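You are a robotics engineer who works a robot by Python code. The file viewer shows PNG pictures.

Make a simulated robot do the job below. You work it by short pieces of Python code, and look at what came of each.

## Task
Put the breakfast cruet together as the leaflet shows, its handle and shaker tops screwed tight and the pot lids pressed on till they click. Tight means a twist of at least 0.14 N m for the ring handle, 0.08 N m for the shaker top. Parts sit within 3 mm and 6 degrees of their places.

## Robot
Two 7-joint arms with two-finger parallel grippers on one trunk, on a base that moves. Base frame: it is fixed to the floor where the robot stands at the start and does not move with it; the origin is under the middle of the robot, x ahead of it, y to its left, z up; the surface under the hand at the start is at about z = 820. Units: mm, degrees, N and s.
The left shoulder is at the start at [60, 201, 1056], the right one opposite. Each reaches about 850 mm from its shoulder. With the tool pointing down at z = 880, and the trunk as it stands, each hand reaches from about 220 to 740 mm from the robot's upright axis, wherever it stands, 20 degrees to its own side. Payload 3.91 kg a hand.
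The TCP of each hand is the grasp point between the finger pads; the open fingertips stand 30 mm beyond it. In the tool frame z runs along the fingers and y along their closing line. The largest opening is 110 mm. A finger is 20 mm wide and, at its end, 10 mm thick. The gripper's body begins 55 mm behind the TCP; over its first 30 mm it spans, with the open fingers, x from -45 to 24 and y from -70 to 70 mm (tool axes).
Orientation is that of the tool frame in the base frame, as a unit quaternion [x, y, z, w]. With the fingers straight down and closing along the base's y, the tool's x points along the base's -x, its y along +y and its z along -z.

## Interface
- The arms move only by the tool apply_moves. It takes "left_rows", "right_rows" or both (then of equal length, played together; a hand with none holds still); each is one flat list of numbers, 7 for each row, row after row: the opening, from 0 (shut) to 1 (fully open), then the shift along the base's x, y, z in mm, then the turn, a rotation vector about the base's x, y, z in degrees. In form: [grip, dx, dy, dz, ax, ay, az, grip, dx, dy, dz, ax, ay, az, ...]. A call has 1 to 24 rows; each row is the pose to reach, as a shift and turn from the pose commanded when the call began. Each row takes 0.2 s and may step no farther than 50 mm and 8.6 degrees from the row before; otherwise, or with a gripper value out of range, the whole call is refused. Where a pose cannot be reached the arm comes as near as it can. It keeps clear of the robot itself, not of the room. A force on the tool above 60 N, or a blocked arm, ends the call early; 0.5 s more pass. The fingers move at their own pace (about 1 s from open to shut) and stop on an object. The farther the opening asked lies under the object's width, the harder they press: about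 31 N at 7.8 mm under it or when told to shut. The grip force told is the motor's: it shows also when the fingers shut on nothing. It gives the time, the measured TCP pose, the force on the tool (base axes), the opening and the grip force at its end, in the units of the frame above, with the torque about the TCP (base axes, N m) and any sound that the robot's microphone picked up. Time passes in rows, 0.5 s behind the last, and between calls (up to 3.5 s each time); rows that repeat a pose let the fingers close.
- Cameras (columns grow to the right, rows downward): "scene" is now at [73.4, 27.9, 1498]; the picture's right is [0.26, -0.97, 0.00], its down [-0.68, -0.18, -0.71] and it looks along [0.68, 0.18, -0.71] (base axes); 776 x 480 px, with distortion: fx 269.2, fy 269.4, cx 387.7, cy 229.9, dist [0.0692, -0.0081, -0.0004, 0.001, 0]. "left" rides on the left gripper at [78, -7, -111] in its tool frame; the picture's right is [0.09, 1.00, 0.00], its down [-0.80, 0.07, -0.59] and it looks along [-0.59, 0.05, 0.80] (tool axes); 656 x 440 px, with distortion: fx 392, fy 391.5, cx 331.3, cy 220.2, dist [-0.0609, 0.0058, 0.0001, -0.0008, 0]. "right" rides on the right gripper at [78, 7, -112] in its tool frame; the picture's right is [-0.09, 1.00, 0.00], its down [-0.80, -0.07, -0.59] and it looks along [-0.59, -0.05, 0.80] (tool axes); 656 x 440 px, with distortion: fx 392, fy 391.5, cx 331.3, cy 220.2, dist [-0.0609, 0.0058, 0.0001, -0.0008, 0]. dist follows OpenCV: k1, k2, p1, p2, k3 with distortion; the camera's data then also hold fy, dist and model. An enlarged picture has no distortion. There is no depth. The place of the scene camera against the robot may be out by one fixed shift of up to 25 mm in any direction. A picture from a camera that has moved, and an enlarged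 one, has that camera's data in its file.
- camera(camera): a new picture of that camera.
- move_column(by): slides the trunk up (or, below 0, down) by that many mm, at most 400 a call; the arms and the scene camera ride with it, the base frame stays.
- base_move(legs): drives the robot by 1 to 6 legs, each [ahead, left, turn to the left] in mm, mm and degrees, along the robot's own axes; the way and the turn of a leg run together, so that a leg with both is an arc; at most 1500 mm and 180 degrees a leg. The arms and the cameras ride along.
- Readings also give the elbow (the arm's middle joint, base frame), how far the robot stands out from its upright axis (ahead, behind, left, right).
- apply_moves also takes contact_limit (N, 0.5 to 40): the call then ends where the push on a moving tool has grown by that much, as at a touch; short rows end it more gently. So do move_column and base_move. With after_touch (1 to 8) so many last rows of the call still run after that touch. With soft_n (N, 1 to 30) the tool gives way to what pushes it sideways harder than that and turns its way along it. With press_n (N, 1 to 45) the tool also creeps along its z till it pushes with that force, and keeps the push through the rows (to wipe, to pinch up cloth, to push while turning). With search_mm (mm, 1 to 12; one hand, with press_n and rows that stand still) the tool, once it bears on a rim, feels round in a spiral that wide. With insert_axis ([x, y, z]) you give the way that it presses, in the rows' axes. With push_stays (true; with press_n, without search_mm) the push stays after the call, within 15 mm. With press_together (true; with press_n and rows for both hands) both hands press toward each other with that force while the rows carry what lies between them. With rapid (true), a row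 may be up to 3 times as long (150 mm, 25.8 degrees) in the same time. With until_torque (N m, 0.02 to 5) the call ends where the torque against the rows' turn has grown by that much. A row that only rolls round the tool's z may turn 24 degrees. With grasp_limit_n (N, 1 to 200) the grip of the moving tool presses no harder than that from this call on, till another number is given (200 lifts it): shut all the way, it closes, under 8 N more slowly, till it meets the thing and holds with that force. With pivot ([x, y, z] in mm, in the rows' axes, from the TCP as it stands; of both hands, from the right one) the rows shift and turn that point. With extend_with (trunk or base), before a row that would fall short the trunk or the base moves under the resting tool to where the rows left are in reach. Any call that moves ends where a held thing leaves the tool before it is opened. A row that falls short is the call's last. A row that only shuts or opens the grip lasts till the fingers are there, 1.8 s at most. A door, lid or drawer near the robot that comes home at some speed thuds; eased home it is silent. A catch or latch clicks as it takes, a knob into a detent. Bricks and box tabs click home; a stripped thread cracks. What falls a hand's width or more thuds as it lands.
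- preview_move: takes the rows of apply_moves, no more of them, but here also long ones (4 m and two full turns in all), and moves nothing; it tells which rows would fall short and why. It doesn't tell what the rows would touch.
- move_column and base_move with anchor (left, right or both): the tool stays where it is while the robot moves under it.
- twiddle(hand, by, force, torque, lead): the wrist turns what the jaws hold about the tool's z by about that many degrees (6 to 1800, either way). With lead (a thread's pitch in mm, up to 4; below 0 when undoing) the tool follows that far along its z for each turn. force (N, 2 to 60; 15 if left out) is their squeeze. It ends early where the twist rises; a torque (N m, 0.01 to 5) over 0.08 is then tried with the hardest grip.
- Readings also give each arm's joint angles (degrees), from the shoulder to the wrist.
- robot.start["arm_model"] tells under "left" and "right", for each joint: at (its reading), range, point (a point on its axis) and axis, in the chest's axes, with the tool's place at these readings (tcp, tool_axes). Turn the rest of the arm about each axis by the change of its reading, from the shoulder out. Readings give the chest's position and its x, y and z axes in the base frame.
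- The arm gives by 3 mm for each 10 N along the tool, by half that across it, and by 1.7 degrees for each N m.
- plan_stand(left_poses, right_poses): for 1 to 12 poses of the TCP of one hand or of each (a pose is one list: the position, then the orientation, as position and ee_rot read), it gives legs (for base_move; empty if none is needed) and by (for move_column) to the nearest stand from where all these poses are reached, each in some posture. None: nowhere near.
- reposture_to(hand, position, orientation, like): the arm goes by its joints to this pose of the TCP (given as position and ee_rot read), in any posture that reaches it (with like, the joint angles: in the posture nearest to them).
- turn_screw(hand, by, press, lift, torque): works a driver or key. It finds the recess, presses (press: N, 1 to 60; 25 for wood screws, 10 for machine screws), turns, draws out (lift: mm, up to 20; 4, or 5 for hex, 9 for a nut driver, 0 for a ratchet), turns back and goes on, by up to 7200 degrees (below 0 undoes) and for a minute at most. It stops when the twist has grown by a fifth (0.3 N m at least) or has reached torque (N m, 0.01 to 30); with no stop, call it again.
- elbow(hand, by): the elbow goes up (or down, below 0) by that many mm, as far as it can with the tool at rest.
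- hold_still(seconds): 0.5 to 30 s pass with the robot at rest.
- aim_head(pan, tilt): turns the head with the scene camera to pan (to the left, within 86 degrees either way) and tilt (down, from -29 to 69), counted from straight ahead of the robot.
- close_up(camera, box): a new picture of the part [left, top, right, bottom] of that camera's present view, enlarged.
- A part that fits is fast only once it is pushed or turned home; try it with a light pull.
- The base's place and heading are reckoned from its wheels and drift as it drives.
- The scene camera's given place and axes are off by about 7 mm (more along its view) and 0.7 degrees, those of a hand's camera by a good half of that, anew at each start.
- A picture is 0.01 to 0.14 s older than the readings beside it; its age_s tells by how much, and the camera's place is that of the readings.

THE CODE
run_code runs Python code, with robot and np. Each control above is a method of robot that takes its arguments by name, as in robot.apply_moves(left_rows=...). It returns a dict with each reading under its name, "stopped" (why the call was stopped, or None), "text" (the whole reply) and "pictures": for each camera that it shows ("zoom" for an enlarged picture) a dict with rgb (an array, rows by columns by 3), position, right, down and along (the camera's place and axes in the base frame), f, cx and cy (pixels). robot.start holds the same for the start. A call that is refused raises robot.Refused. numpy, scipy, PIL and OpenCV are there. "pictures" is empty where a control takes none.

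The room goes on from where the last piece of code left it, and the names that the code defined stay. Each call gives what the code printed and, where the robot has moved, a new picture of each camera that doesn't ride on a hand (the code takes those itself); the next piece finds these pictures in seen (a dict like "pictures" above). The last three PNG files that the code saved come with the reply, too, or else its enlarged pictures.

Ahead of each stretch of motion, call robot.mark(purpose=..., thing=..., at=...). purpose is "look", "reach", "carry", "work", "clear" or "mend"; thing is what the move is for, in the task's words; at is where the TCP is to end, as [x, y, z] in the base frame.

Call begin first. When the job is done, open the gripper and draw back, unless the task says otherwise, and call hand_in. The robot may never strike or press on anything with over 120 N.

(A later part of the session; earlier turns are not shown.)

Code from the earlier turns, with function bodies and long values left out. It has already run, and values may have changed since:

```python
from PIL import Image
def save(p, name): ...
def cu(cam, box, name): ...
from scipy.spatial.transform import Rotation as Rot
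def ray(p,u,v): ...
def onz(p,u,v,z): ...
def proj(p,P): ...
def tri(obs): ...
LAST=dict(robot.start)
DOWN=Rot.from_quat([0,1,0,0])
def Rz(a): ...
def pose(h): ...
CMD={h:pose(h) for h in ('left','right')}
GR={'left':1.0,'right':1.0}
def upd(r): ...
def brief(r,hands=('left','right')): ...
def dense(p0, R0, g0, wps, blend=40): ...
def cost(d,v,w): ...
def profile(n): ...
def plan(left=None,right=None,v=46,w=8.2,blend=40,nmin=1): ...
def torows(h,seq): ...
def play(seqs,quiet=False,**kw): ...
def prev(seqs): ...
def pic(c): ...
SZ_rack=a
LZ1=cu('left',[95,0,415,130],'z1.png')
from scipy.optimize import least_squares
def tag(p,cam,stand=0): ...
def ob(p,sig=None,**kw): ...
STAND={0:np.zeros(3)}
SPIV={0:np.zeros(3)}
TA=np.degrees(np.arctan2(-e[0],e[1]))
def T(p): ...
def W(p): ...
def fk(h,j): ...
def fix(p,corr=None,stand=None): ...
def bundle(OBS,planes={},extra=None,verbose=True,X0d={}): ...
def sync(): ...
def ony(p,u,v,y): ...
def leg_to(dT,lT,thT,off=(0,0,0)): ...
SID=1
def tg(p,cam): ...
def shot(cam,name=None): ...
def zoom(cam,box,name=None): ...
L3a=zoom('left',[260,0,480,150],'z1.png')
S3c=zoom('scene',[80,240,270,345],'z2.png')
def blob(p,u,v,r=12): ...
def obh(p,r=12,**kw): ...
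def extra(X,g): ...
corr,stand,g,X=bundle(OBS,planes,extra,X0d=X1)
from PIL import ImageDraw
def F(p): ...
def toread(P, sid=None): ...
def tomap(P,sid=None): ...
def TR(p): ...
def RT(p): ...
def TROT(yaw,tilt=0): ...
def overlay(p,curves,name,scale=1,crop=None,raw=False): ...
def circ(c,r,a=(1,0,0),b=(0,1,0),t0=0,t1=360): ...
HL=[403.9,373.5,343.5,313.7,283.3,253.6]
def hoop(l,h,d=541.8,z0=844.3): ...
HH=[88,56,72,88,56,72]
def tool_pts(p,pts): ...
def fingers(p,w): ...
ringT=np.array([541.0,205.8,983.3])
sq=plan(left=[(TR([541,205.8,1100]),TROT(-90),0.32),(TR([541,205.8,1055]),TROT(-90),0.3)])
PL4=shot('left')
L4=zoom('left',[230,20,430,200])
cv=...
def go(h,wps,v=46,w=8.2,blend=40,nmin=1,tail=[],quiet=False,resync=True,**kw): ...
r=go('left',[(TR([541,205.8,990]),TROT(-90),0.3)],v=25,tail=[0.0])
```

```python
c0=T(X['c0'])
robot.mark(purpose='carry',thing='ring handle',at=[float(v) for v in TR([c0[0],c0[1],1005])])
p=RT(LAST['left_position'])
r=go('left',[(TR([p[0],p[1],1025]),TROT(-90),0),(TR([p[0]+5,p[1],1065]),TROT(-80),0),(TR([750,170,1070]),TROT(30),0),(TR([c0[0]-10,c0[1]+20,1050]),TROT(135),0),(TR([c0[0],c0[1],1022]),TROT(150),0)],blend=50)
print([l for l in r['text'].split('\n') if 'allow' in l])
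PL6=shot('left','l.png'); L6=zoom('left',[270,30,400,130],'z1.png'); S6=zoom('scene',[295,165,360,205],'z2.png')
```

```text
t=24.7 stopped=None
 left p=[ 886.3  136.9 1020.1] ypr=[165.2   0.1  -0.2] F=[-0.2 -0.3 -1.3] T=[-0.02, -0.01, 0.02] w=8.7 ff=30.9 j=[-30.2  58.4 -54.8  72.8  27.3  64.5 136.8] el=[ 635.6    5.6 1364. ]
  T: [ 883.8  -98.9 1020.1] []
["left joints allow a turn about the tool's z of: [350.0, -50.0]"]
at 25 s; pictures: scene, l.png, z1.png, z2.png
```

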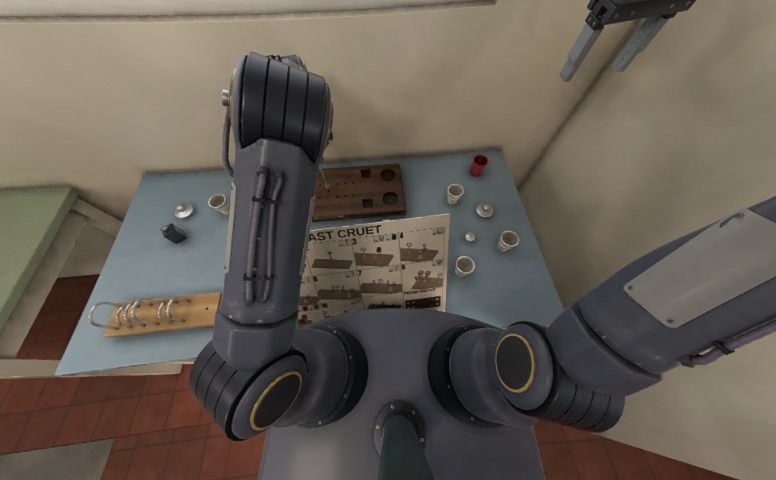

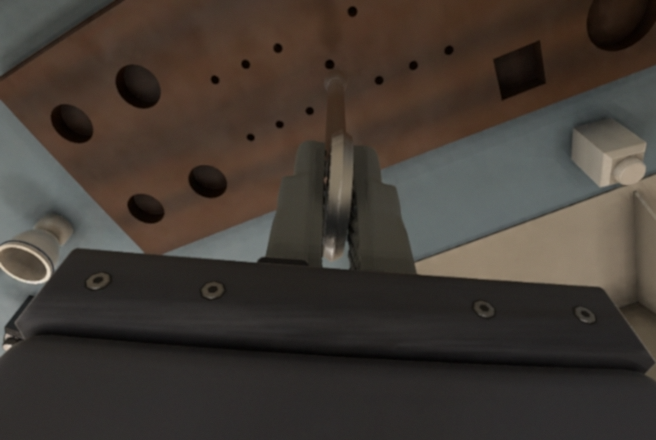

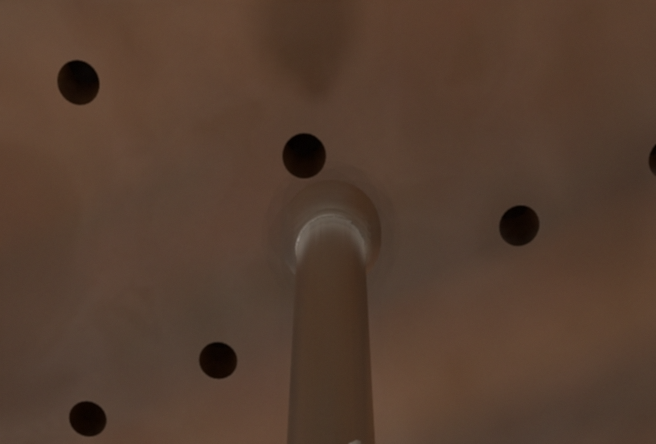

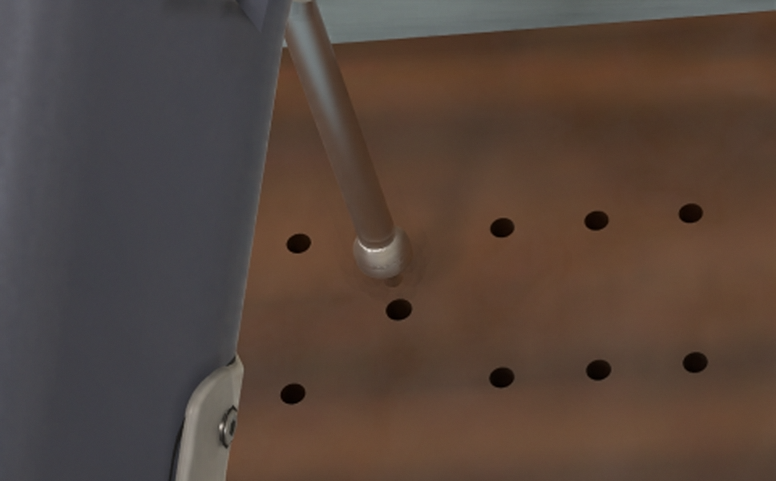

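```python
BC=np.array([884.3,-98.35,845.8]); BA=0.08
def B(dd,dl,dz=0): return BC+Rz(BA).apply([dd,dl,0])+[0,0,dz]
BP={'c0':B(0,0)}
for i,dl in enumerate([79.7,53.8,27.8,-27.8,-53.8,-79.7]):
    BP['f%d'%(i+1)]=B(-25,dl); BP['b%d'%(i+1)]=B(25,dl)
print({k:(T(X[k])-v).round(1).tolist() for k,v in BP.items()})
def local(p,obs,sp=2.0,sr=0.2,verbose=True):
    q=F(p); M=np.stack([q['right'],q['down'],q['along']],1); P=W([o[0] for o in obs]); uv=np.array([o[1] for o in obs],float)
    def cam(x):
        M2=Rot.from_rotvec(np.radians(x[3:])).as_matrix()@M; c=dict(q); c.update(position=q['position']+x[:3],right=M2[:,0],down=M2[:,1],along=M2[:,2]); return c
    s=max(0.3,q['f']/2500)
    f=lambda x: np.concatenate([((proj(cam(x),P)-uv)/s).ravel(),x[:3]/sp,x[3:]/sr])
    x=least_squares(f,np.zeros(6)).x
    if verbose:
        d=np.array([T(onz(q,*u,o[0][2]))-o[0] for u,o in zip(uv,obs)])
        print('local',p['cam'],'dpos',T(x[:3]),'drot',np.round(x[3:],2).tolist(),'rms px %.2f'%np.sqrt(np.mean((proj(cam(x),P)-uv)**2)),'raw offset on plane',d.mean(0))
    return cam(x)
def holes(p,names,r=None,P=None):
    P=P or BP; q=F(p); out=[]
    for n in names:
        uv=proj(q,W(P[n]))[0]; dist=np.linalg.norm(W(P[n])-q['position']); rr=r or int(q['f']*6.5/dist)+2
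        h,w=p['rgb'].shape[:2]
        if not(rr*0.6<uv[0]<w-rr*0.6 and rr*0.6<uv[1]<h-rr*0.6): continue
        c=blob(p,*uv,rr+2); c=blob(p,*c,rr); out.append((P[n],c))
    return out
qa=local(PL6,holes(PL6,'f1 f2 f3 b1 b2 b3 b4 f4 f5 f6 c0'.split()))
qb=local(L6,holes(L6,'f2 f3 b3 f4 c0'.split()))
qs=local(S6,holes(S6,'f3 b3 b4 b5 b6 f4 f5 f6 c0'.split()))
ball=tri([(qb,329,232),(qs,382.5,255)]); print(T(ball[0]),ball[1],'rel hole',T(ball[0])-BC)
im=Image.fromarray(S6['rgb']).crop((330,200,450,340)).resize((720,840),Image.BICUBIC); im=im.point(lambda v:min(255,int(v*1.8))); im.save('z1.png')
im=Image.fromarray(L6['rgb']).crop((250,120,410,300)).resize((640,720),Image.BICUBIC); im=im.point(lambda v:min(255,int(max(0,v-30)*3.0))); im.save('z2.png')
```

```text
{'c0': [0.1, 0.2, 0.0], 'f1': [0.1, 0.0, 0.0], 'b1': [-0.2, -0.4, 0.0], 'f2': [-0.0, 0.1, 0.0], 'b2': [-0.3, -0.3, 0.0], 'f3': [-0.2, 0.3, 0.0], 'b3': [-0.4, -0.2, 0.0], 'f4': [0.1, 0.2, -0.0], 'b4': [-0.0, -0.1, 0.0], 'f5': [0.1, 0.2, -0.0], 'b5': [-0.1, -0.1, 0.0], 'f6': [-0.0, 0.0, 0.0], 'b6': [-0.1, -0.3, 0.0]}
local left dpos [-2.9 -1.5  0. ] drot [-0.08, 0.16, 0.44] rms px 0.14 raw offset on plane [4.2 2.2 0. ]
local left dpos [-2.9 -1.5 -0.2] drot [-0.09, 0.12, 0.33] rms px 0.44 raw offset on plane [3.8 2.2 0. ]
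local scene dpos [ 0.1 -0.3 -0.2] drot [-0.07, -0.06, 0.14] rms px 0.36 raw offset on plane [-0.2  0.1  0. ]
[ 879.9 -100.4  875.7] [0.2, 0.2] rel hole [-4.4 -2.1 29.9]
at 25 s; pictures: z1.png, z2.png
```

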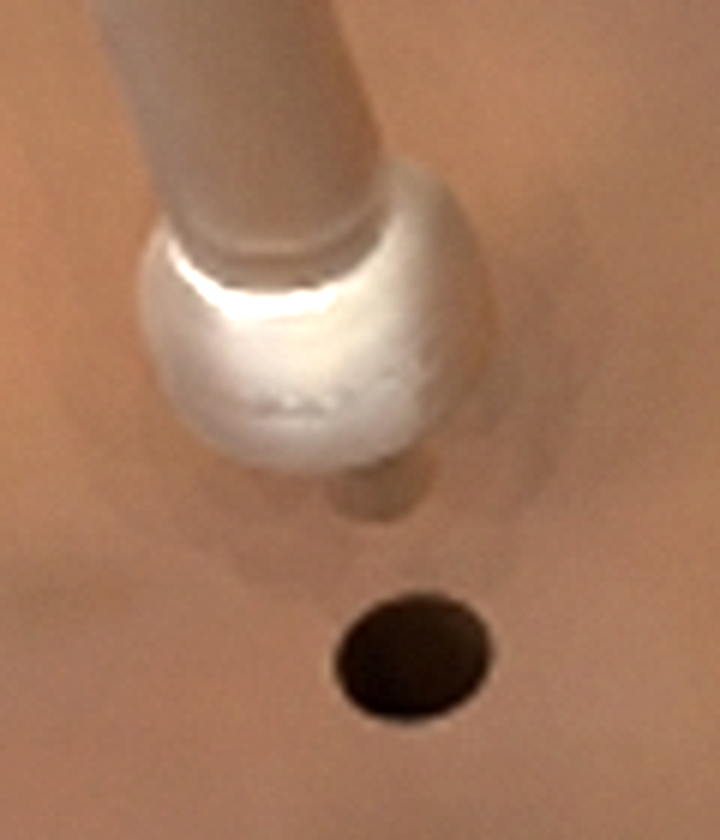

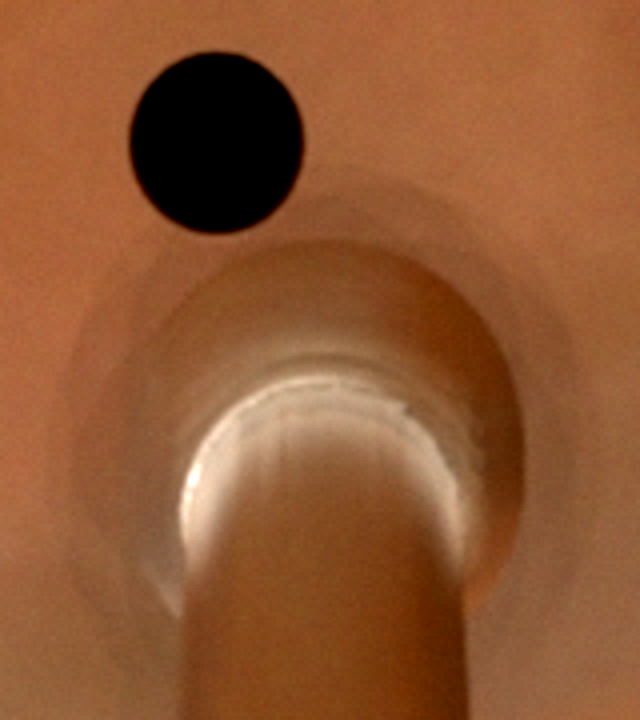

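```python
bl=T(ball[0])
for z in np.arange(858,872,2): print(z,T(onz(qs,393.5,279.5,z))-bl)
def rel(h,dT,**kw):
    p,R=pose(h); return go(h,[(p+Rz(TA-STAND[SID][2]).apply(np.array(dT,float)),kw.pop('R',R),kw.pop('g',GR[h]))],**kw)
r=rel('left',[4.4,2.1,-13],R=TROT(150),v=10)
L7=zoom('left',[270,30,400,130],'z1.png'); S7=zoom('scene',[295,165,360,205],'z2.png')
```

```text
858 [  5.3   1.  -17.7]
860 [  3.7   0.5 -15.7]
862 [  2.2   0.1 -13.7]
864 [  0.7  -0.3 -11.7]
866 [-0.8 -0.7 -9.7]
868 [-2.3 -1.2 -7.7]
870 [-3.9 -1.6 -5.7]
t=26.2 stopped=None
 left p=[ 888.8  140.5 1006.3] ypr=[165.2  -0.1   0.5] F=[ 0.4 -0.6 -1. ] T=[0.04, 0.02, -0.03] w=8.7 ff=30.5 j=[-29.3  59.8 -54.4  72.7  27.7  62.8 136.5] el=[ 639.1    2.5 1355.8]
  T: [ 887.1  -96.1 1006.3] []
at 26 s; pictures: scene, z1.png, z2.png
```

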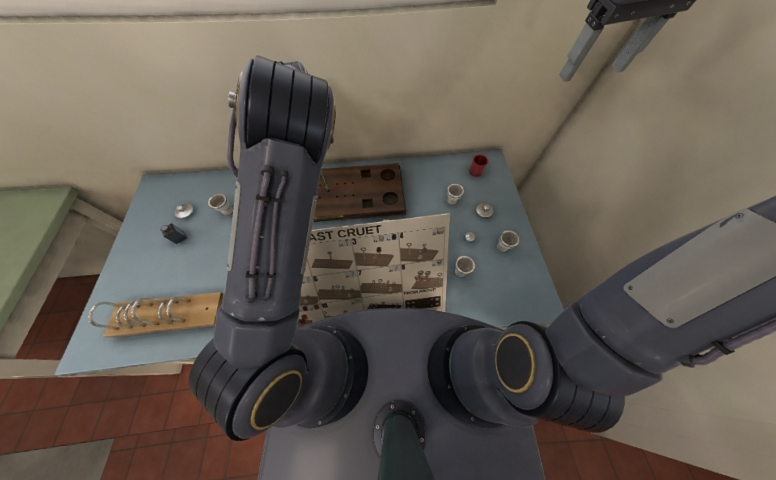

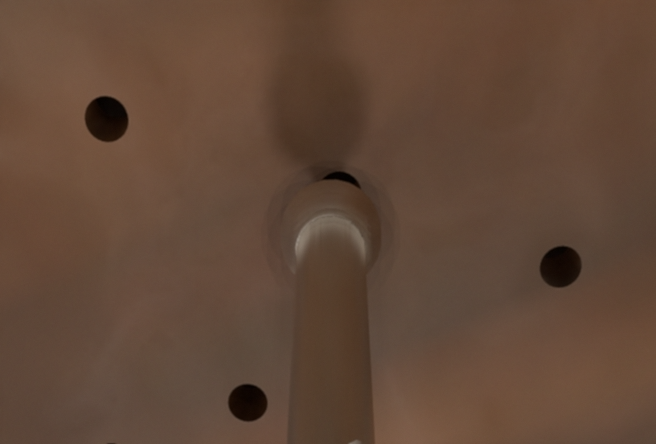

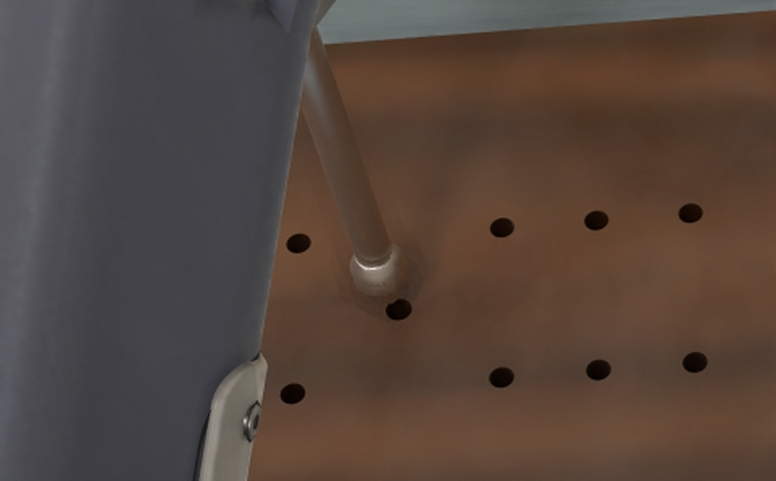

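```python
qb=local(L7,holes(L7,'f3 b3 f4'.split()))
qs=local(S7,holes(S7,'f3 b3 b4 b5 b6 f4 f5 f6'.split()))
ball=tri([(qb,329,232),(qs,378.5,272.5)]); print(T(ball[0]),ball[1],'rel hole',T(ball[0])-BC)
im=Image.fromarray(S7['rgb']).crop((330,220,450,340)).resize((720,720),Image.BICUBIC); im=im.point(lambda v:min(255,int(v*1.8))); im.save('z1.png')
```

```text
local left dpos [-3.  -2.4 -0.3] drot [-0.1, 0.1, 0.4] rms px 0.50 raw offset on plane [3.8 3.3 0. ]
local scene dpos [ 0.1 -0.3 -0.2] drot [-0.06, -0.06, 0.14] rms px 0.38 raw offset on plane [-0.3  0.   0. ]
[884.2 -96.6 862.7] [0.1, 0.1] rel hole [-0.1  1.7 16.9]
at 26 s; pictures: z1.png
```

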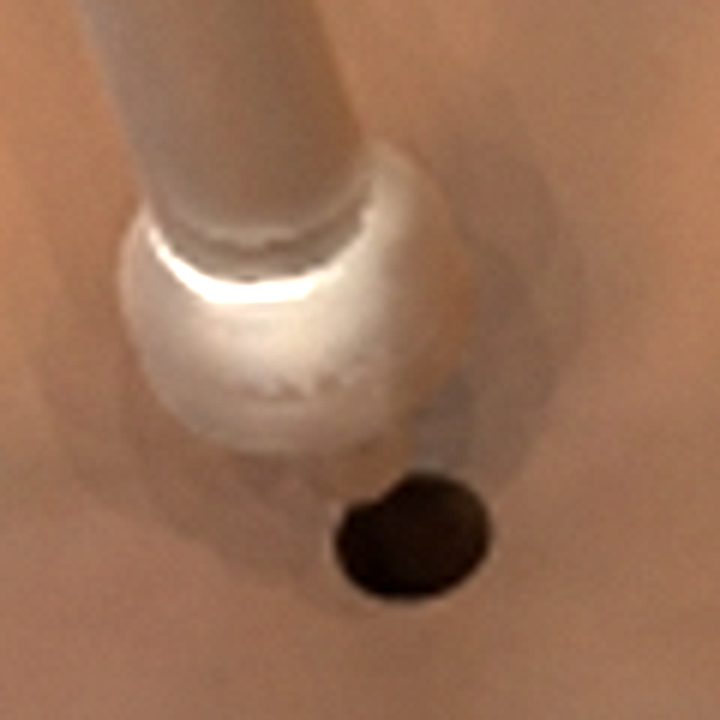

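```python
def tv(dT): return Rz(TA-STAND[SID][2]).apply(np.array(dT,float))
def say(r,h):
    brief(r,[h]); print('  T:',RT(r[h+'_position']))
    keys=('time:','left_','right_','trunk travel','robot x','stands out','chest ','head pan')
    for l in r['text'].split('\n'):
        if not l.startswith(keys): print('  |',l)
def rows(h,lst,**kw):
    # lst: (grip, dT, yaw) relative to the commanded pose
    flat=[]
    for it in lst:
        g_,d=it[0],it[1]; a=it[2] if len(it)>2 else 0
        rv=[0,0,a] if np.isscalar(a) else tv(a)
        flat+=[float(g_)]+[float(x) for x in tv(d)]+[float(x) for x in rv]
    r=upd(robot.apply_moves(**{h+'_rows':flat},**kw)); GR[h]=lst[-1][0]; CMD[h]=pose(h); say(r,h); return r
r=rows('left',[(0,[0,-1.5,-z]) for z in (2,4,6,8,10,12,14,16)],contact_limit=4)
L8=zoom('left',[270,30,400,130],'z1.png'); S8=zoom('scene',[295,165,360,205],'z2.png')
```

```text
t=28.3 stopped=stopped in row 8 (left hand): the force on the tool changed by as much as was asked; the commanded pose now lies on the row's line, as far along as the tool got
 left p=[889.9 139.4 994.8] ypr=[165.1   0.2   0.3] F=[-3.  -1.5 -0.1] T=[-0.04, 0.04, -0.01] w=8.7 ff=31.1 j=[-28.6  61.  -53.7  72.7  28.2  61.6 136.5] el=[ 645.5    6.2 1349.2]
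  T: [887.9 -97.4 994.8]
  | left joints allow a turn about the tool's z of: [350.0, -50.0]
  | stopped in row 8 (left hand): the force on the tool changed by as much as was asked; the commanded pose now lies on the row's line, as far along as the tool got
at 28 s; pictures: scene, z1.png, z2.png
```

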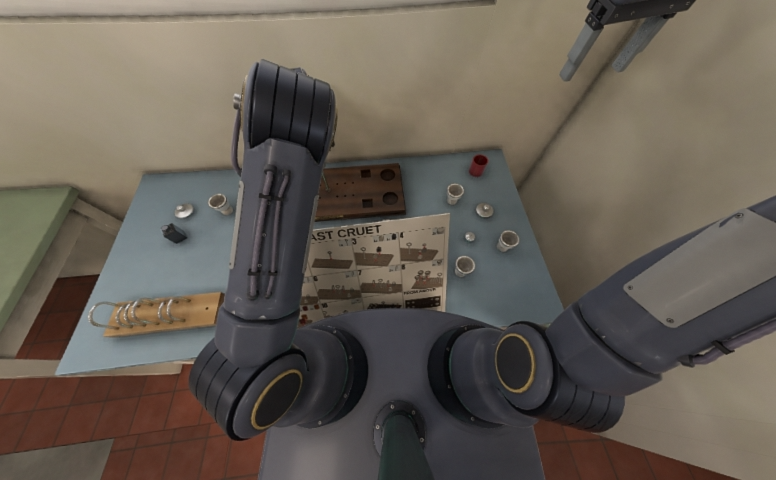

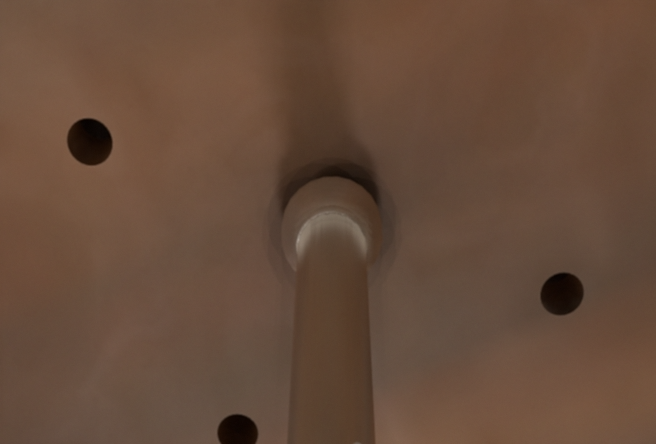

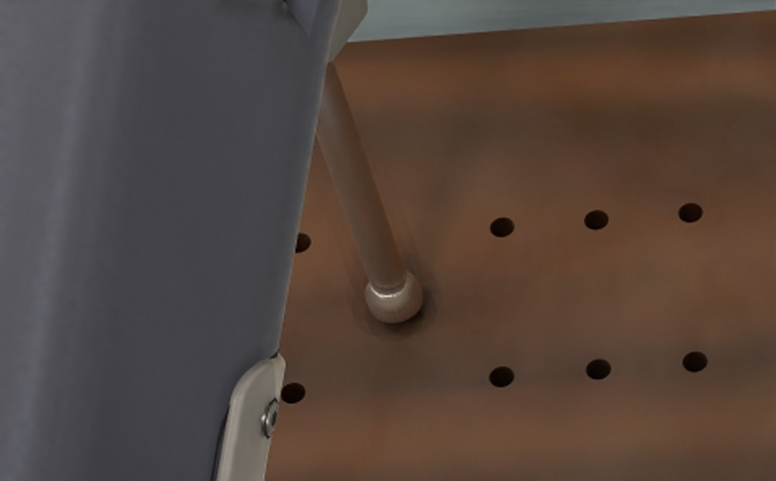

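```python
robot.mark(purpose='work',thing='ring handle',at=[float(v) for v in np.array(LAST['left_position'])-[0,0,3]])
r=rows('left',[(0,[-0.5,0,0],-a) for a in np.arange(10,151,10)],press_n=4,until_torque=0.1)
L9=zoom('left',[270,30,400,130],'z1.png'); S9=zoom('scene',[295,165,360,205],'z2.png')
```

```text
t=31.7 stopped=None
 left p=[889.4 140.6 994.3] ypr=[15.6  0.1  0.1] F=[-2.6 -0.4  1.1] T=[-0.05, 0.17, 0.03] w=8.8 ff=30.7 j=[-11.9  50.8 -19.3  72.7  -6.2  58.1   7.9] el=[ 621.3  103.4 1362.3]
  T: [887.7 -96.1 994.3]
  | left joints allow a turn about the tool's z of: [200.0, -200.0]
at 32 s; pictures: scene, z1.png, z2.png
```

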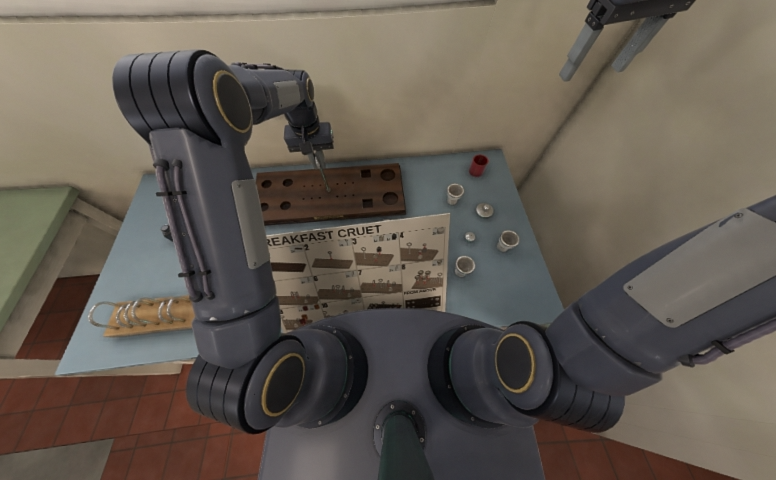

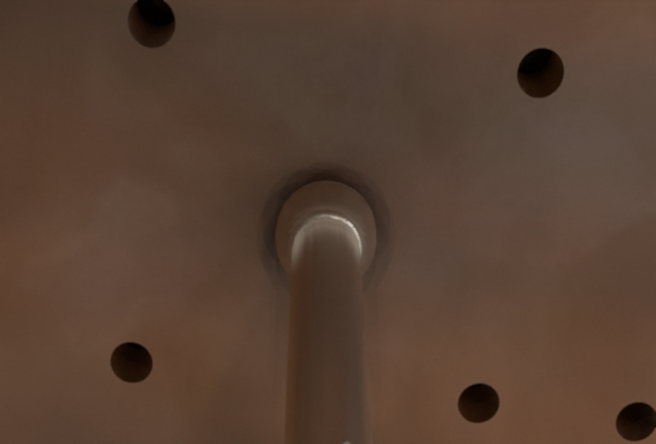

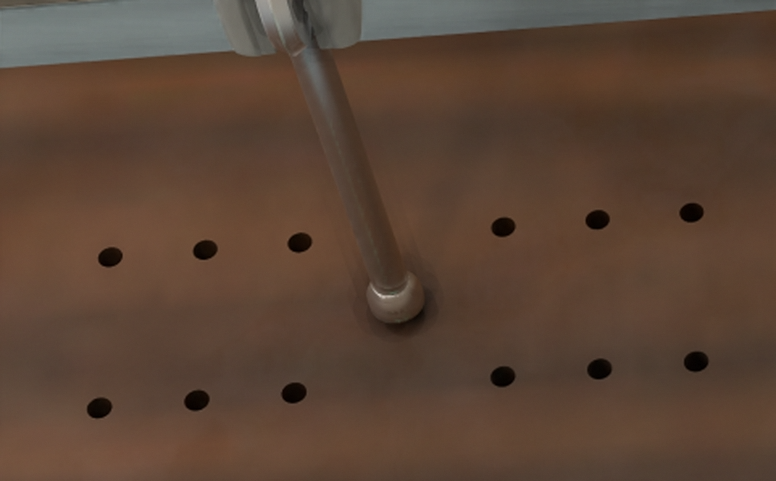

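```python
r=rows('left',[(0,[-0.3,0,0],-a) for a in np.arange(10,181,10)],press_n=4,until_torque=0.1)
L9=zoom('left',[270,30,400,130],'z1.png'); S9=zoom('scene',[295,165,360,205],'z2.png')
```

```text
t=35.7 stopped=None
 left p=[889.6 140.7 993.8] ypr=[-164.8    0.     0.1] F=[-0.9  0.3  2.3] T=[0.01, -0.04, 0.08] w=8.8 ff=31.1 j=[   9.9   50.8   19.3   72.8  -39.3   65.1 -153.3] el=[ 607.8  193.7 1330.4]
  T: [888.  -96.1 993.8]
  | left joints allow a turn about the tool's z of: [20.0, -360.0]
at 36 s; pictures: scene, z1.png, z2.png
```

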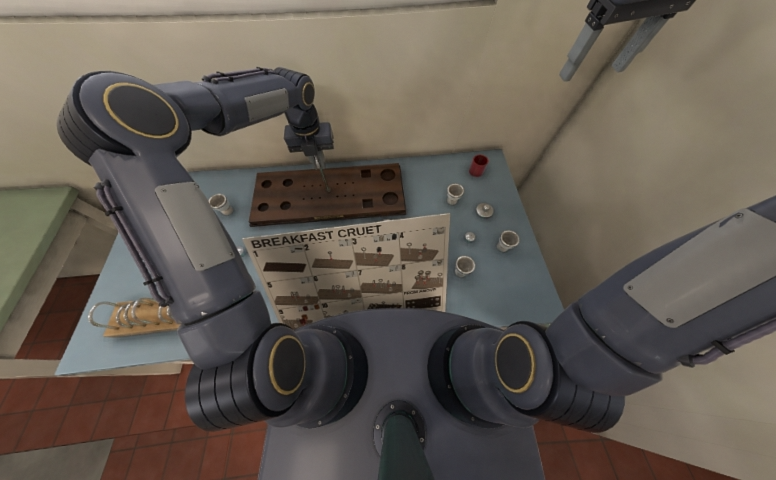

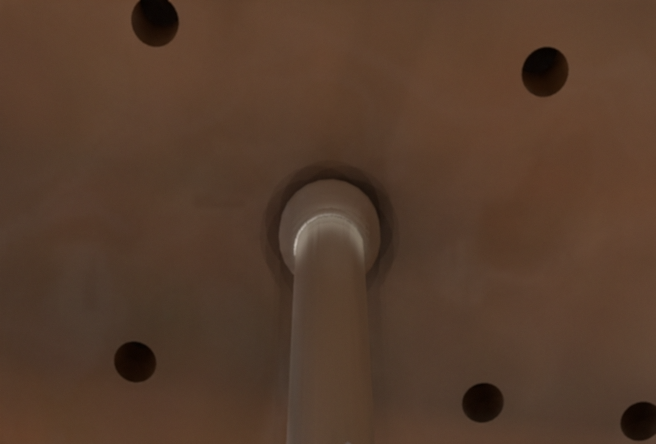

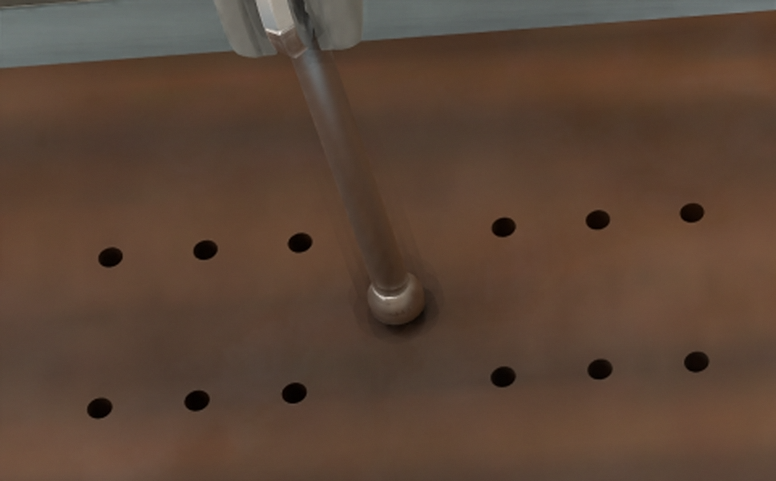

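```python
qs=local(S9,holes(S9,'f1 f2 b1 b2 f3 b3 b4 b5 b6 f4 f5 f6'.split()))
def cyl(c,r,z0,z1): return [W(circ([c[0],c[1],z0],r)),W(circ([c[0],c[1],z1],r))]
overlay(qs,cyl(BC,6.5,845.8,850.8),'z1.png',6,(340,250,450,350),raw=True)
for z in np.arange(846,853,1): print(z,T(onz(qs,396.5,299.5,z))-BC)
qr=F(S3c)
for z in np.arange(844,850,1): print(z,T(onz(F(SZ_rack),508,305,z)),T(onz(F(S3c),507,305.5,z)),T(onz(F(L3a),252,168,z)))
overlay(SZ_rack,cyl([541.3,205.7],6.5,844.3,849.3),'z2.png',8,(470,270,550,340))
```

```text
local scene dpos [-0.2 -0.6 -0. ] drot [-0.06, -0.07, 0.16] rms px 0.36 raw offset on plane [-0.2  0.   0. ]
846 [3.  1.  0.2]
847 [2.2 0.7 1.2]
848 [1.5 0.5 2.2]
849 [0.7 0.3 3.2]
850 [-0.   0.1  4.2]
851 [-0.8 -0.1  5.2]
852 [-1.5 -0.3  6.2]
844 [542.9 206.4 844. ] [542.  207.4 844. ] [541.2 205.9 844. ]
845 [542.2 206.1 845. ] [541.7 206.7 845. ] [541.2 206.2 845. ]
846 [541.5 205.8 846. ] [541.5 206.1 846. ] [541.1 206.4 846. ]
847 [540.8 205.5 847. ] [541.2 205.5 847. ] [541.  206.6 847. ]
848 [540.1 205.2 848. ] [540.9 204.8 848. ] [541.  206.8 848. ]
849 [539.4 205.  849. ] [540.7 204.2 849. ] [540.9 207.1 849. ]
at 36 s; pictures: z1.png, z2.png
```

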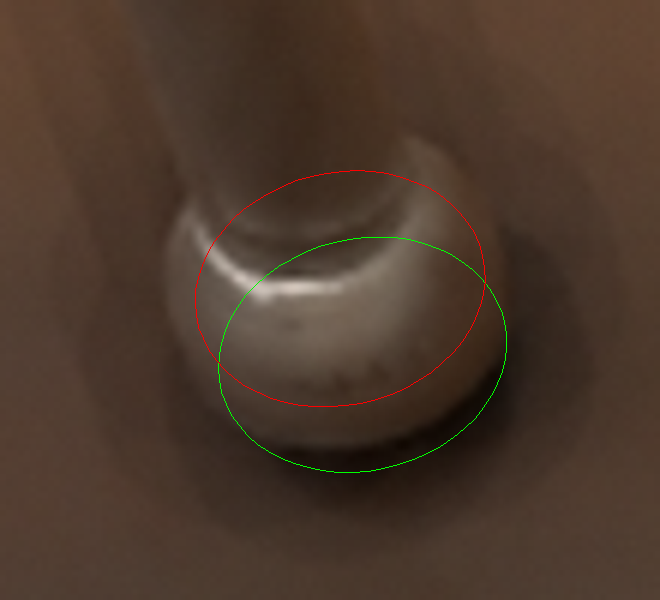

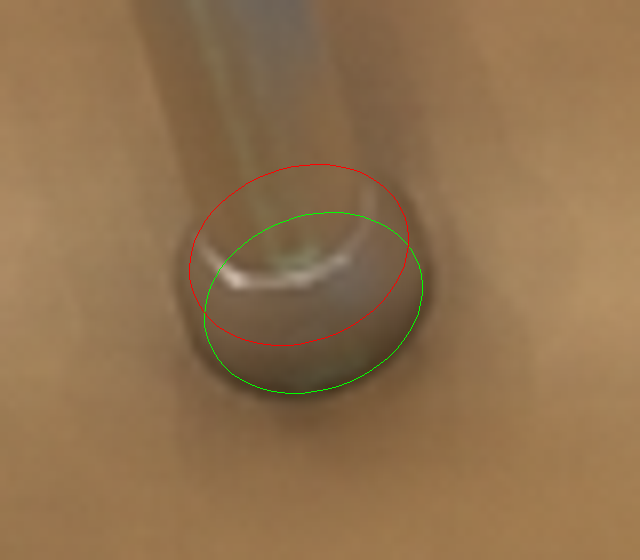

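```python
lst=[(0.56,[0,0,0],0)]+[(0.56,[0,0,0],a) for a in [14,36,59.5,83,106.5,130,153.5,177,200.5,224,247.5,271,294.5,318,341,354,359.5]]
flat=[]
for g_,d,a in lst: flat+=[g_,0,0,0,0,0,a]
pv=robot.preview_move(left_rows=flat); print(pv['text'])
if 'every row' in pv['text']:
    r=rows('left',lst)
    PL10=shot('left','l.png')
```

```text
every row is in reach
t=40.3 stopped=None
 left p=[890.4 139.  992.3] ypr=[-165.2    0.4    0.1] F=[ 0.5 -0.2  1. ] T=[0.0, 0.03, 0.05] w=61.8 ff=0.1 j=[-29.7  63.3 -57.5  72.4  32.7  63.  163.8] el=[ 650.7   -5.4 1338.6]
  T: [888.3 -97.9 992.3]
  | left joints allow a turn about the tool's z of: [360.0, -20.0]
at 40 s; pictures: scene, l.png
```

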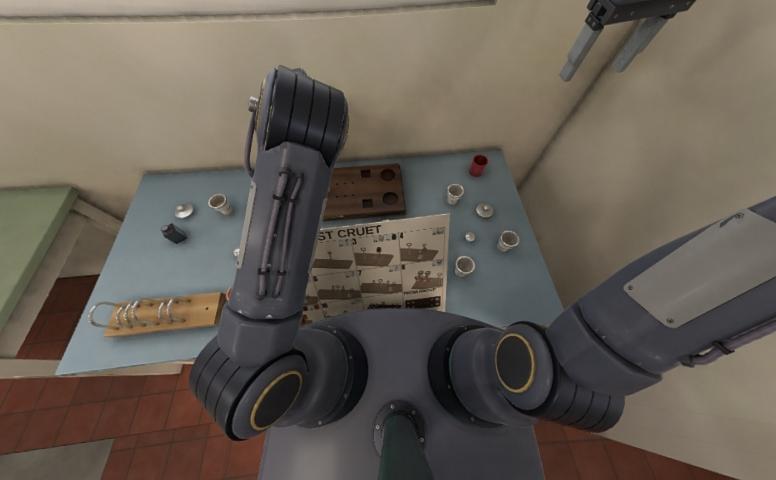

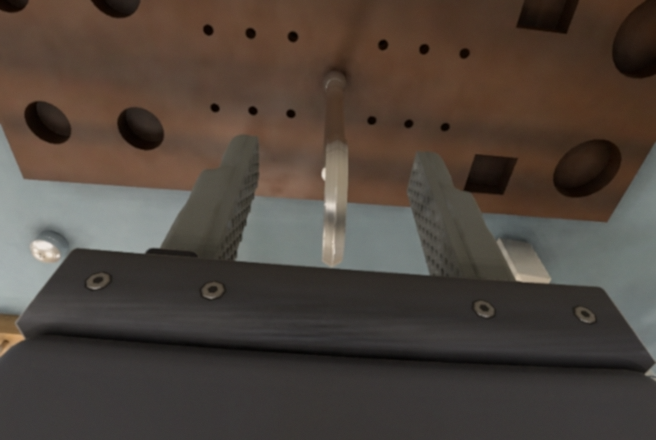

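```python
r=rows('left',[(0.3,[-0.3,1.3,0.8],0),(0,[-0.3,1.3,0.8],0),(0,[-0.3,1.3,0.8],0)])
r=rows('left',[(0,[0,0,0],-a) for a in np.arange(10,181,10)],press_n=4,until_torque=0.1)
if not r['stopped']:
    r=rows('left',[(0,[0,0,0],-a) for a in np.arange(9,181,9)],press_n=4,until_torque=0.1)
S9=zoom('scene',[295,165,360,205],'z2.png')
```

```text
t=41.5 stopped=None
 left p=[891.4 139.7 994.8] ypr=[-164.9    0.1    0.1] F=[ 0.9 -2.8 -0.1] T=[-0.09, -0.02, 0.05] w=8.7 ff=31.1 j=[-29.8  63.  -57.6  72.5  32.7  62.9 163.7] el=[ 650.5   -5.5 1339.3]
  T: [889.4 -97.5 994.8]
  | left joints allow a turn about the tool's z of: [360.0, -20.0]
t=45.5 stopped=None
 left p=[887.8 139.  994.1] ypr=[14.9  0.4 -0.2] F=[-4.  -2.9  2.8] T=[-0.06, 0.16, -0.01] w=8.8 ff=30.7 j=[-10.5  50.6 -16.8  72.7  -8.3  58.4   8.3] el=[ 625.8  110.  1364.7]
  T: [885.8 -97.2 994.1]
  | left joints allow a turn about the tool's z of: [200.0, -200.0]
t=49.9 stopped=None
 left p=[890.5 140.7 991.9] ypr=[-164.9   -0.2    0.1] F=[ 1.1 -1.6  4.9] T=[-0.06, 0.01, 0.03] w=8.7 ff=30.7 j=[  10.9   51.1   20.9   72.8  -40.5   65.2 -153. ] el=[ 609.6  197.4 1326.5]
  T: [888.8 -96.3 991.9]
  | left joints allow a turn about the tool's z of: [20.0, -360.0]
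at 50 s; pictures: scene, z2.png
```

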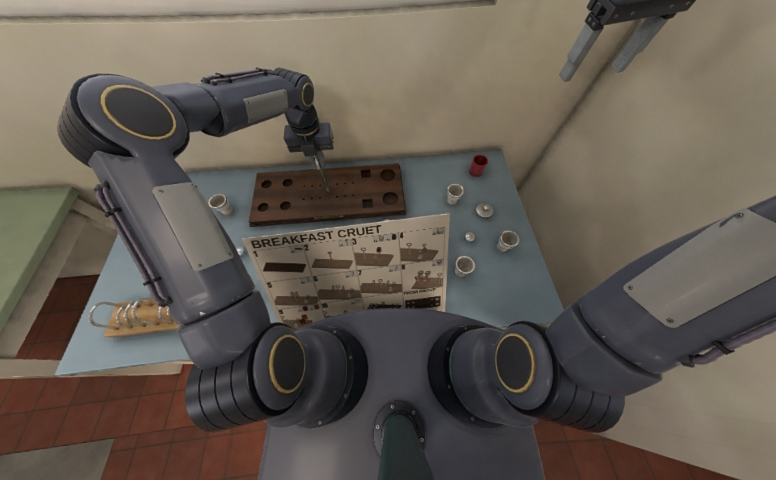

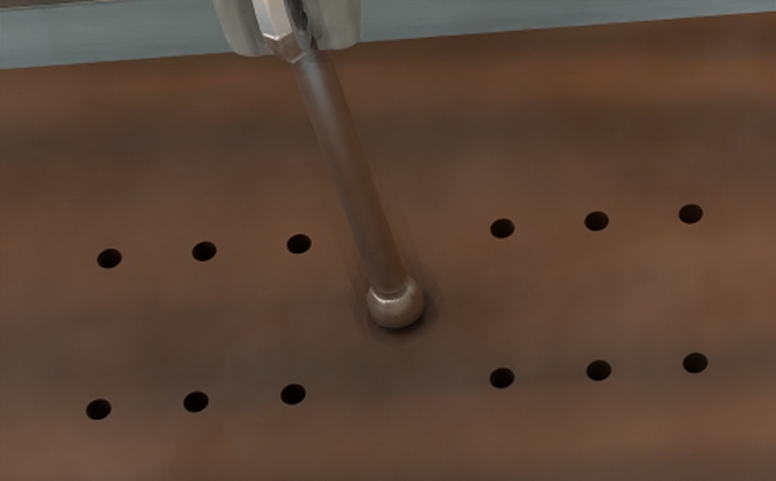

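```python
qs=local(S9,holes(S9,'f1 f2 b1 b2 f3 b3 b4 b5 b6 f4 f5 f6'.split()))
for z in np.arange(847,851,1): print(z,T(onz(qs,395.5,303,z))-BC)
A=[14,36,59.5,83,106.5,130,153.5,177,200.5,224,247.5,271,294.5,318,341,354,359.8]
d=np.array([-1.9,0.3,1.5])
r=rows('left',[(0.56,[0,0,0],0)]+[(0.56,d*a/360,a) for a in A]+[(0.0,d,359.8)])
r=rows('left',[(0,[0,0,0],-a) for a in np.arange(8,161,8)],press_n=4,until_torque=0.1)
S9=zoom('scene',[295,165,360,205],'z2.png')
```

```text
local scene dpos [-0.2 -0.5 -0. ] drot [-0.07, -0.07, 0.16] rms px 0.34 raw offset on plane [-0.1 -0.  -0. ]
847 [1.5 0.7 1.2]
848 [0.7 0.5 2.2]
849 [-0.   0.3  3.2]
850 [-0.8  0.   4.2]
t=56.0 stopped=None
 left p=[889.1 138.6 992. ] ypr=[-165.4    0.1    0.1] F=[ 0.8 -1.9  1.5] T=[0.01, 0.0, 0.0] w=8.8 ff=30.4 j=[-29.2  61.9 -55.6  73.1  30.6  61.9 164.4] el=[ 646.8   -2.1 1347.9]
  T: [886.9 -98.  992. ]
  | left joints allow a turn about the tool's z of: [360.0, -20.0]
t=60.4 stopped=None
 left p=[889.4 140.8 992.4] ypr=[34.9 -0.4 -0. ] F=[ 4.9 -0.8  4.1] T=[-0.01, 0.09, 0.02] w=8.8 ff=31.0 j=[-11.9  50.7 -19.5  73.4  -6.   57.   26.7] el=[ 622.3   99.2 1365.6]
  T: [887.8 -95.9 992.4]
  | left joints allow a turn about the tool's z of: [220.0, -180.0]
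at 60 s; pictures: scene, z2.png
```

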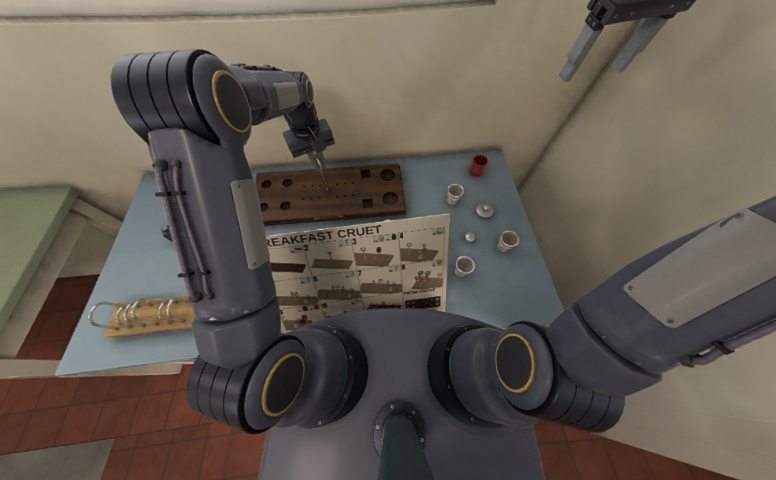

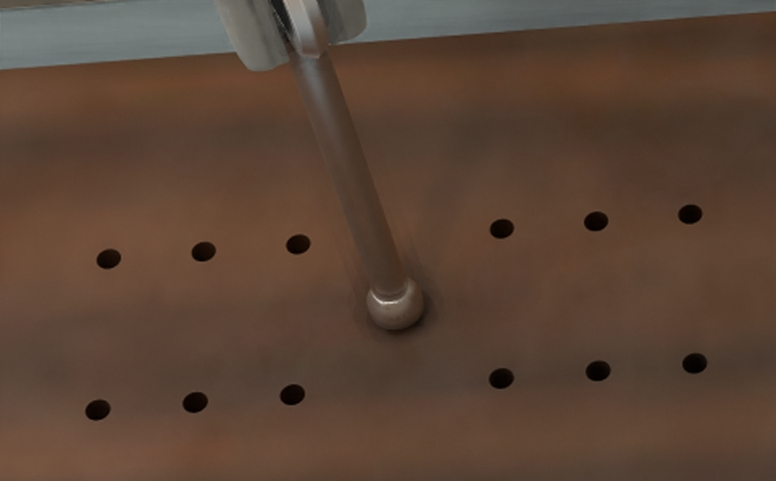

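```python
r=rows('left',[(0,[0.6,-0.3,0],-a) for a in np.arange(6,145,6)],press_n=4,until_torque=0.1)
S9=zoom('scene',[295,165,360,205],'z2.png')
```

```text
t=65.6 stopped=None
 left p=[889.4 139.5 992.3] ypr=[-109.     0.2   -0.5] F=[-1.5 -3.5  3.9] T=[0.01, 0.0, 0.0] w=8.7 ff=31.0 j=[   6.    50.2   12.    72.7  -32.9   62.9 -101.3] el=[ 613.   177.7 1339.4]
  T: [887.5 -97.2 992.3]
  | left joints allow a turn about the tool's z of: [80.0, -320.0]
at 66 s; pictures: scene, z2.png
```

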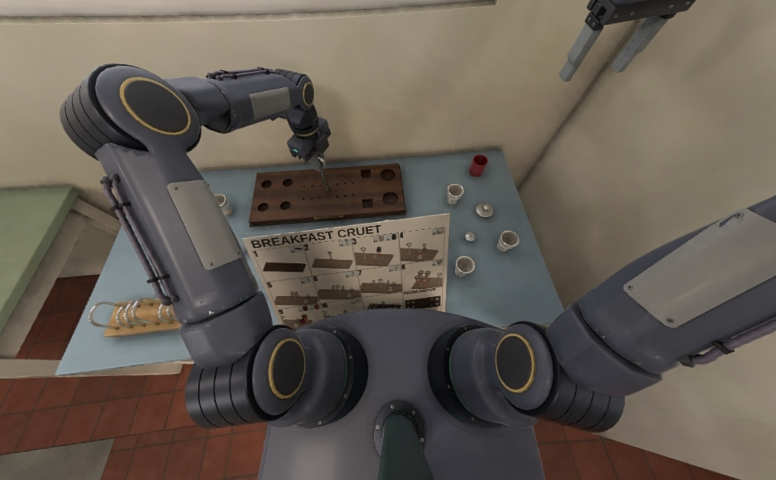

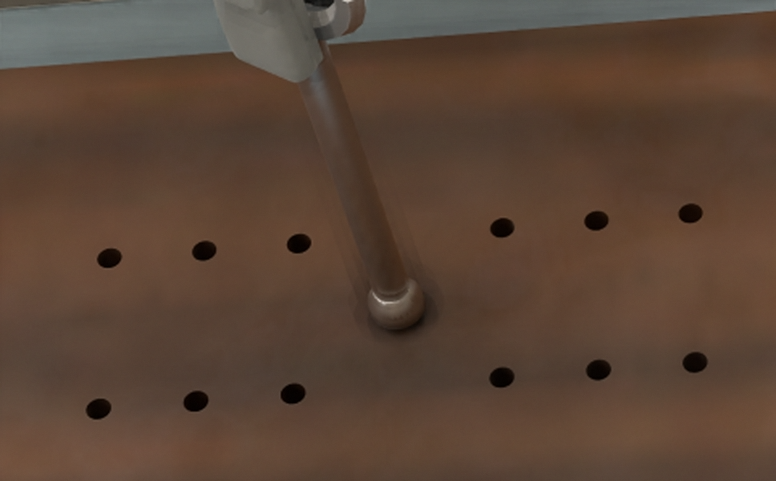

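```python
r=rows('left',[(0,[-0.2,-0.4,0],-a) for a in np.arange(5.6,57,5.6)],press_n=4,until_torque=0.1)
S9=zoom('scene',[295,165,360,205],'z2.png')
qs=local(S9,holes(S9,'f1 f2 b1 b2 f3 b3 b4 b5 b6 f4 f5 f6'.split()))
overlay(qs,cyl(BC,7,845.8,850.8),'z1.png',6,(340,250,450,350),raw=True)
```

```text
t=68.0 stopped=None
 left p=[888.9 140.  992.1] ypr=[-165.4    0.2   -0.1] F=[-1.3 -2.   4.7] T=[-0.02, 0.02, 0.05] w=8.7 ff=31.4 j=[  11.7   51.5   22.4   72.9  -41.6   66.  -152.8] el=[ 610.4  199.7 1322.9]
  T: [887.1 -96.6 992.1]
  | left joints allow a turn about the tool's z of: [20.0, -360.0]
local scene dpos [-0.2 -0.5 -0.1] drot [-0.07, -0.06, 0.16] rms px 0.35 raw offset on plane [-0.  0. -0.]
at 68 s; pictures: scene, z2.png, z1.png
```

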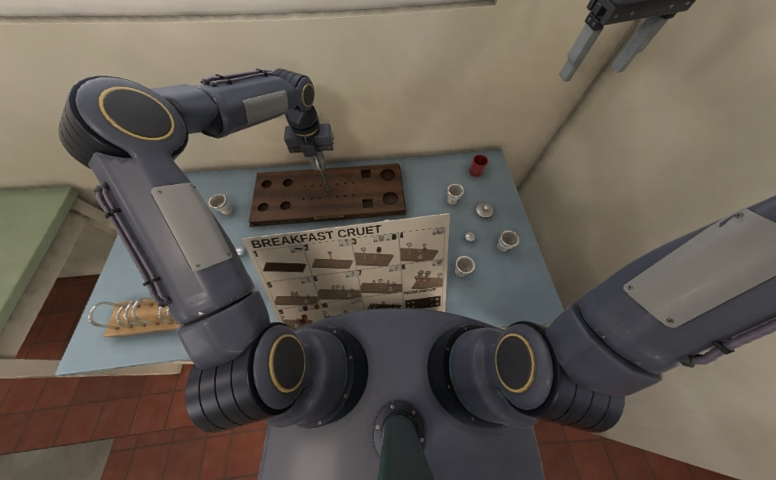

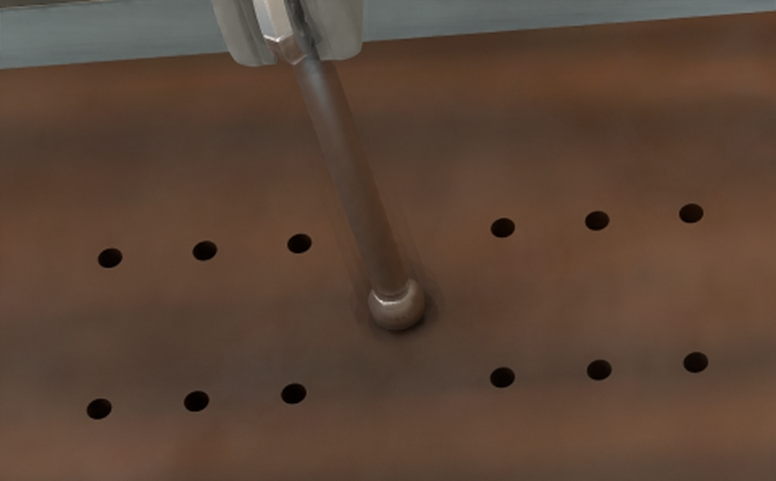

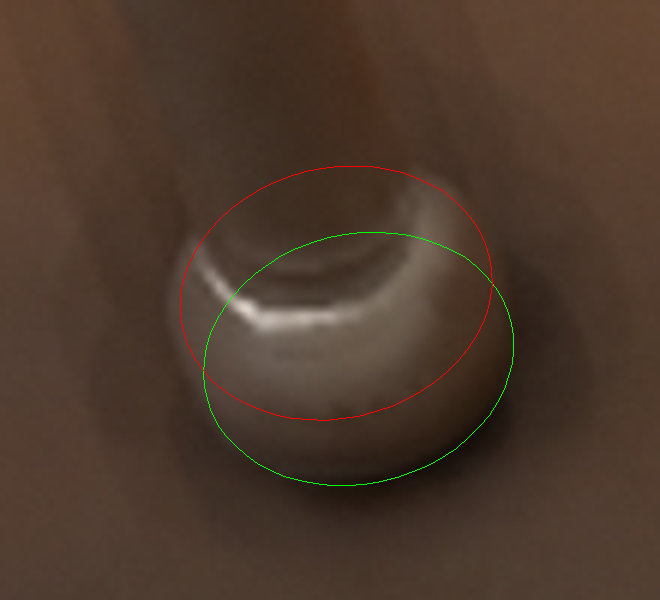

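```python
A=[14,36,59.5,83,106.5,130,153.5,172,180.2]
d=np.array([0.3,-0.3,1.5])
r=rows('left',[(0.56,[0,0,0],0)]+[(0.56,d*a/180,a) for a in A]+[(0.0,d,180.2)])
r=rows('left',[(0,[0,0,0],-a) for a in np.arange(4.5,109,4.5)],press_n=4,until_torque=0.1)
S9=zoom('scene',[295,165,360,205],'z2.png')
```

```text
t=72.3 stopped=None
 left p=[889.2 139.9 991.2] ypr=[14.7  0.1 -0. ] F=[-1.2 -2.1 -0.1] T=[-0.06, 0.01, 0.0] w=9.0 ff=30.8 j=[ -9.3  50.4 -14.8  73.2 -10.2  57.7   9.3] el=[ 621.1  114.6 1362. ]
  T: [887.4 -96.7 991.2]
  | left joints allow a turn about the tool's z of: [200.0, -200.0]
t=77.7 stopped=None
 left p=[890.  140.4 990.3] ypr=[-93.2   0.1   0.1] F=[-1.6 -1.3  5.2] T=[-0.05, -0.01, -0.01] w=9.0 ff=31.0 j=[  4.1  50.1   8.6  72.7 -30.7  61.8 -86.6] el=[ 613.5  171.  1343.1]
  T: [888.3 -96.5 990.3]
  | left joints allow a turn about the tool's z of: [100.0, -310.0]
at 78 s; pictures: scene, z2.png
```

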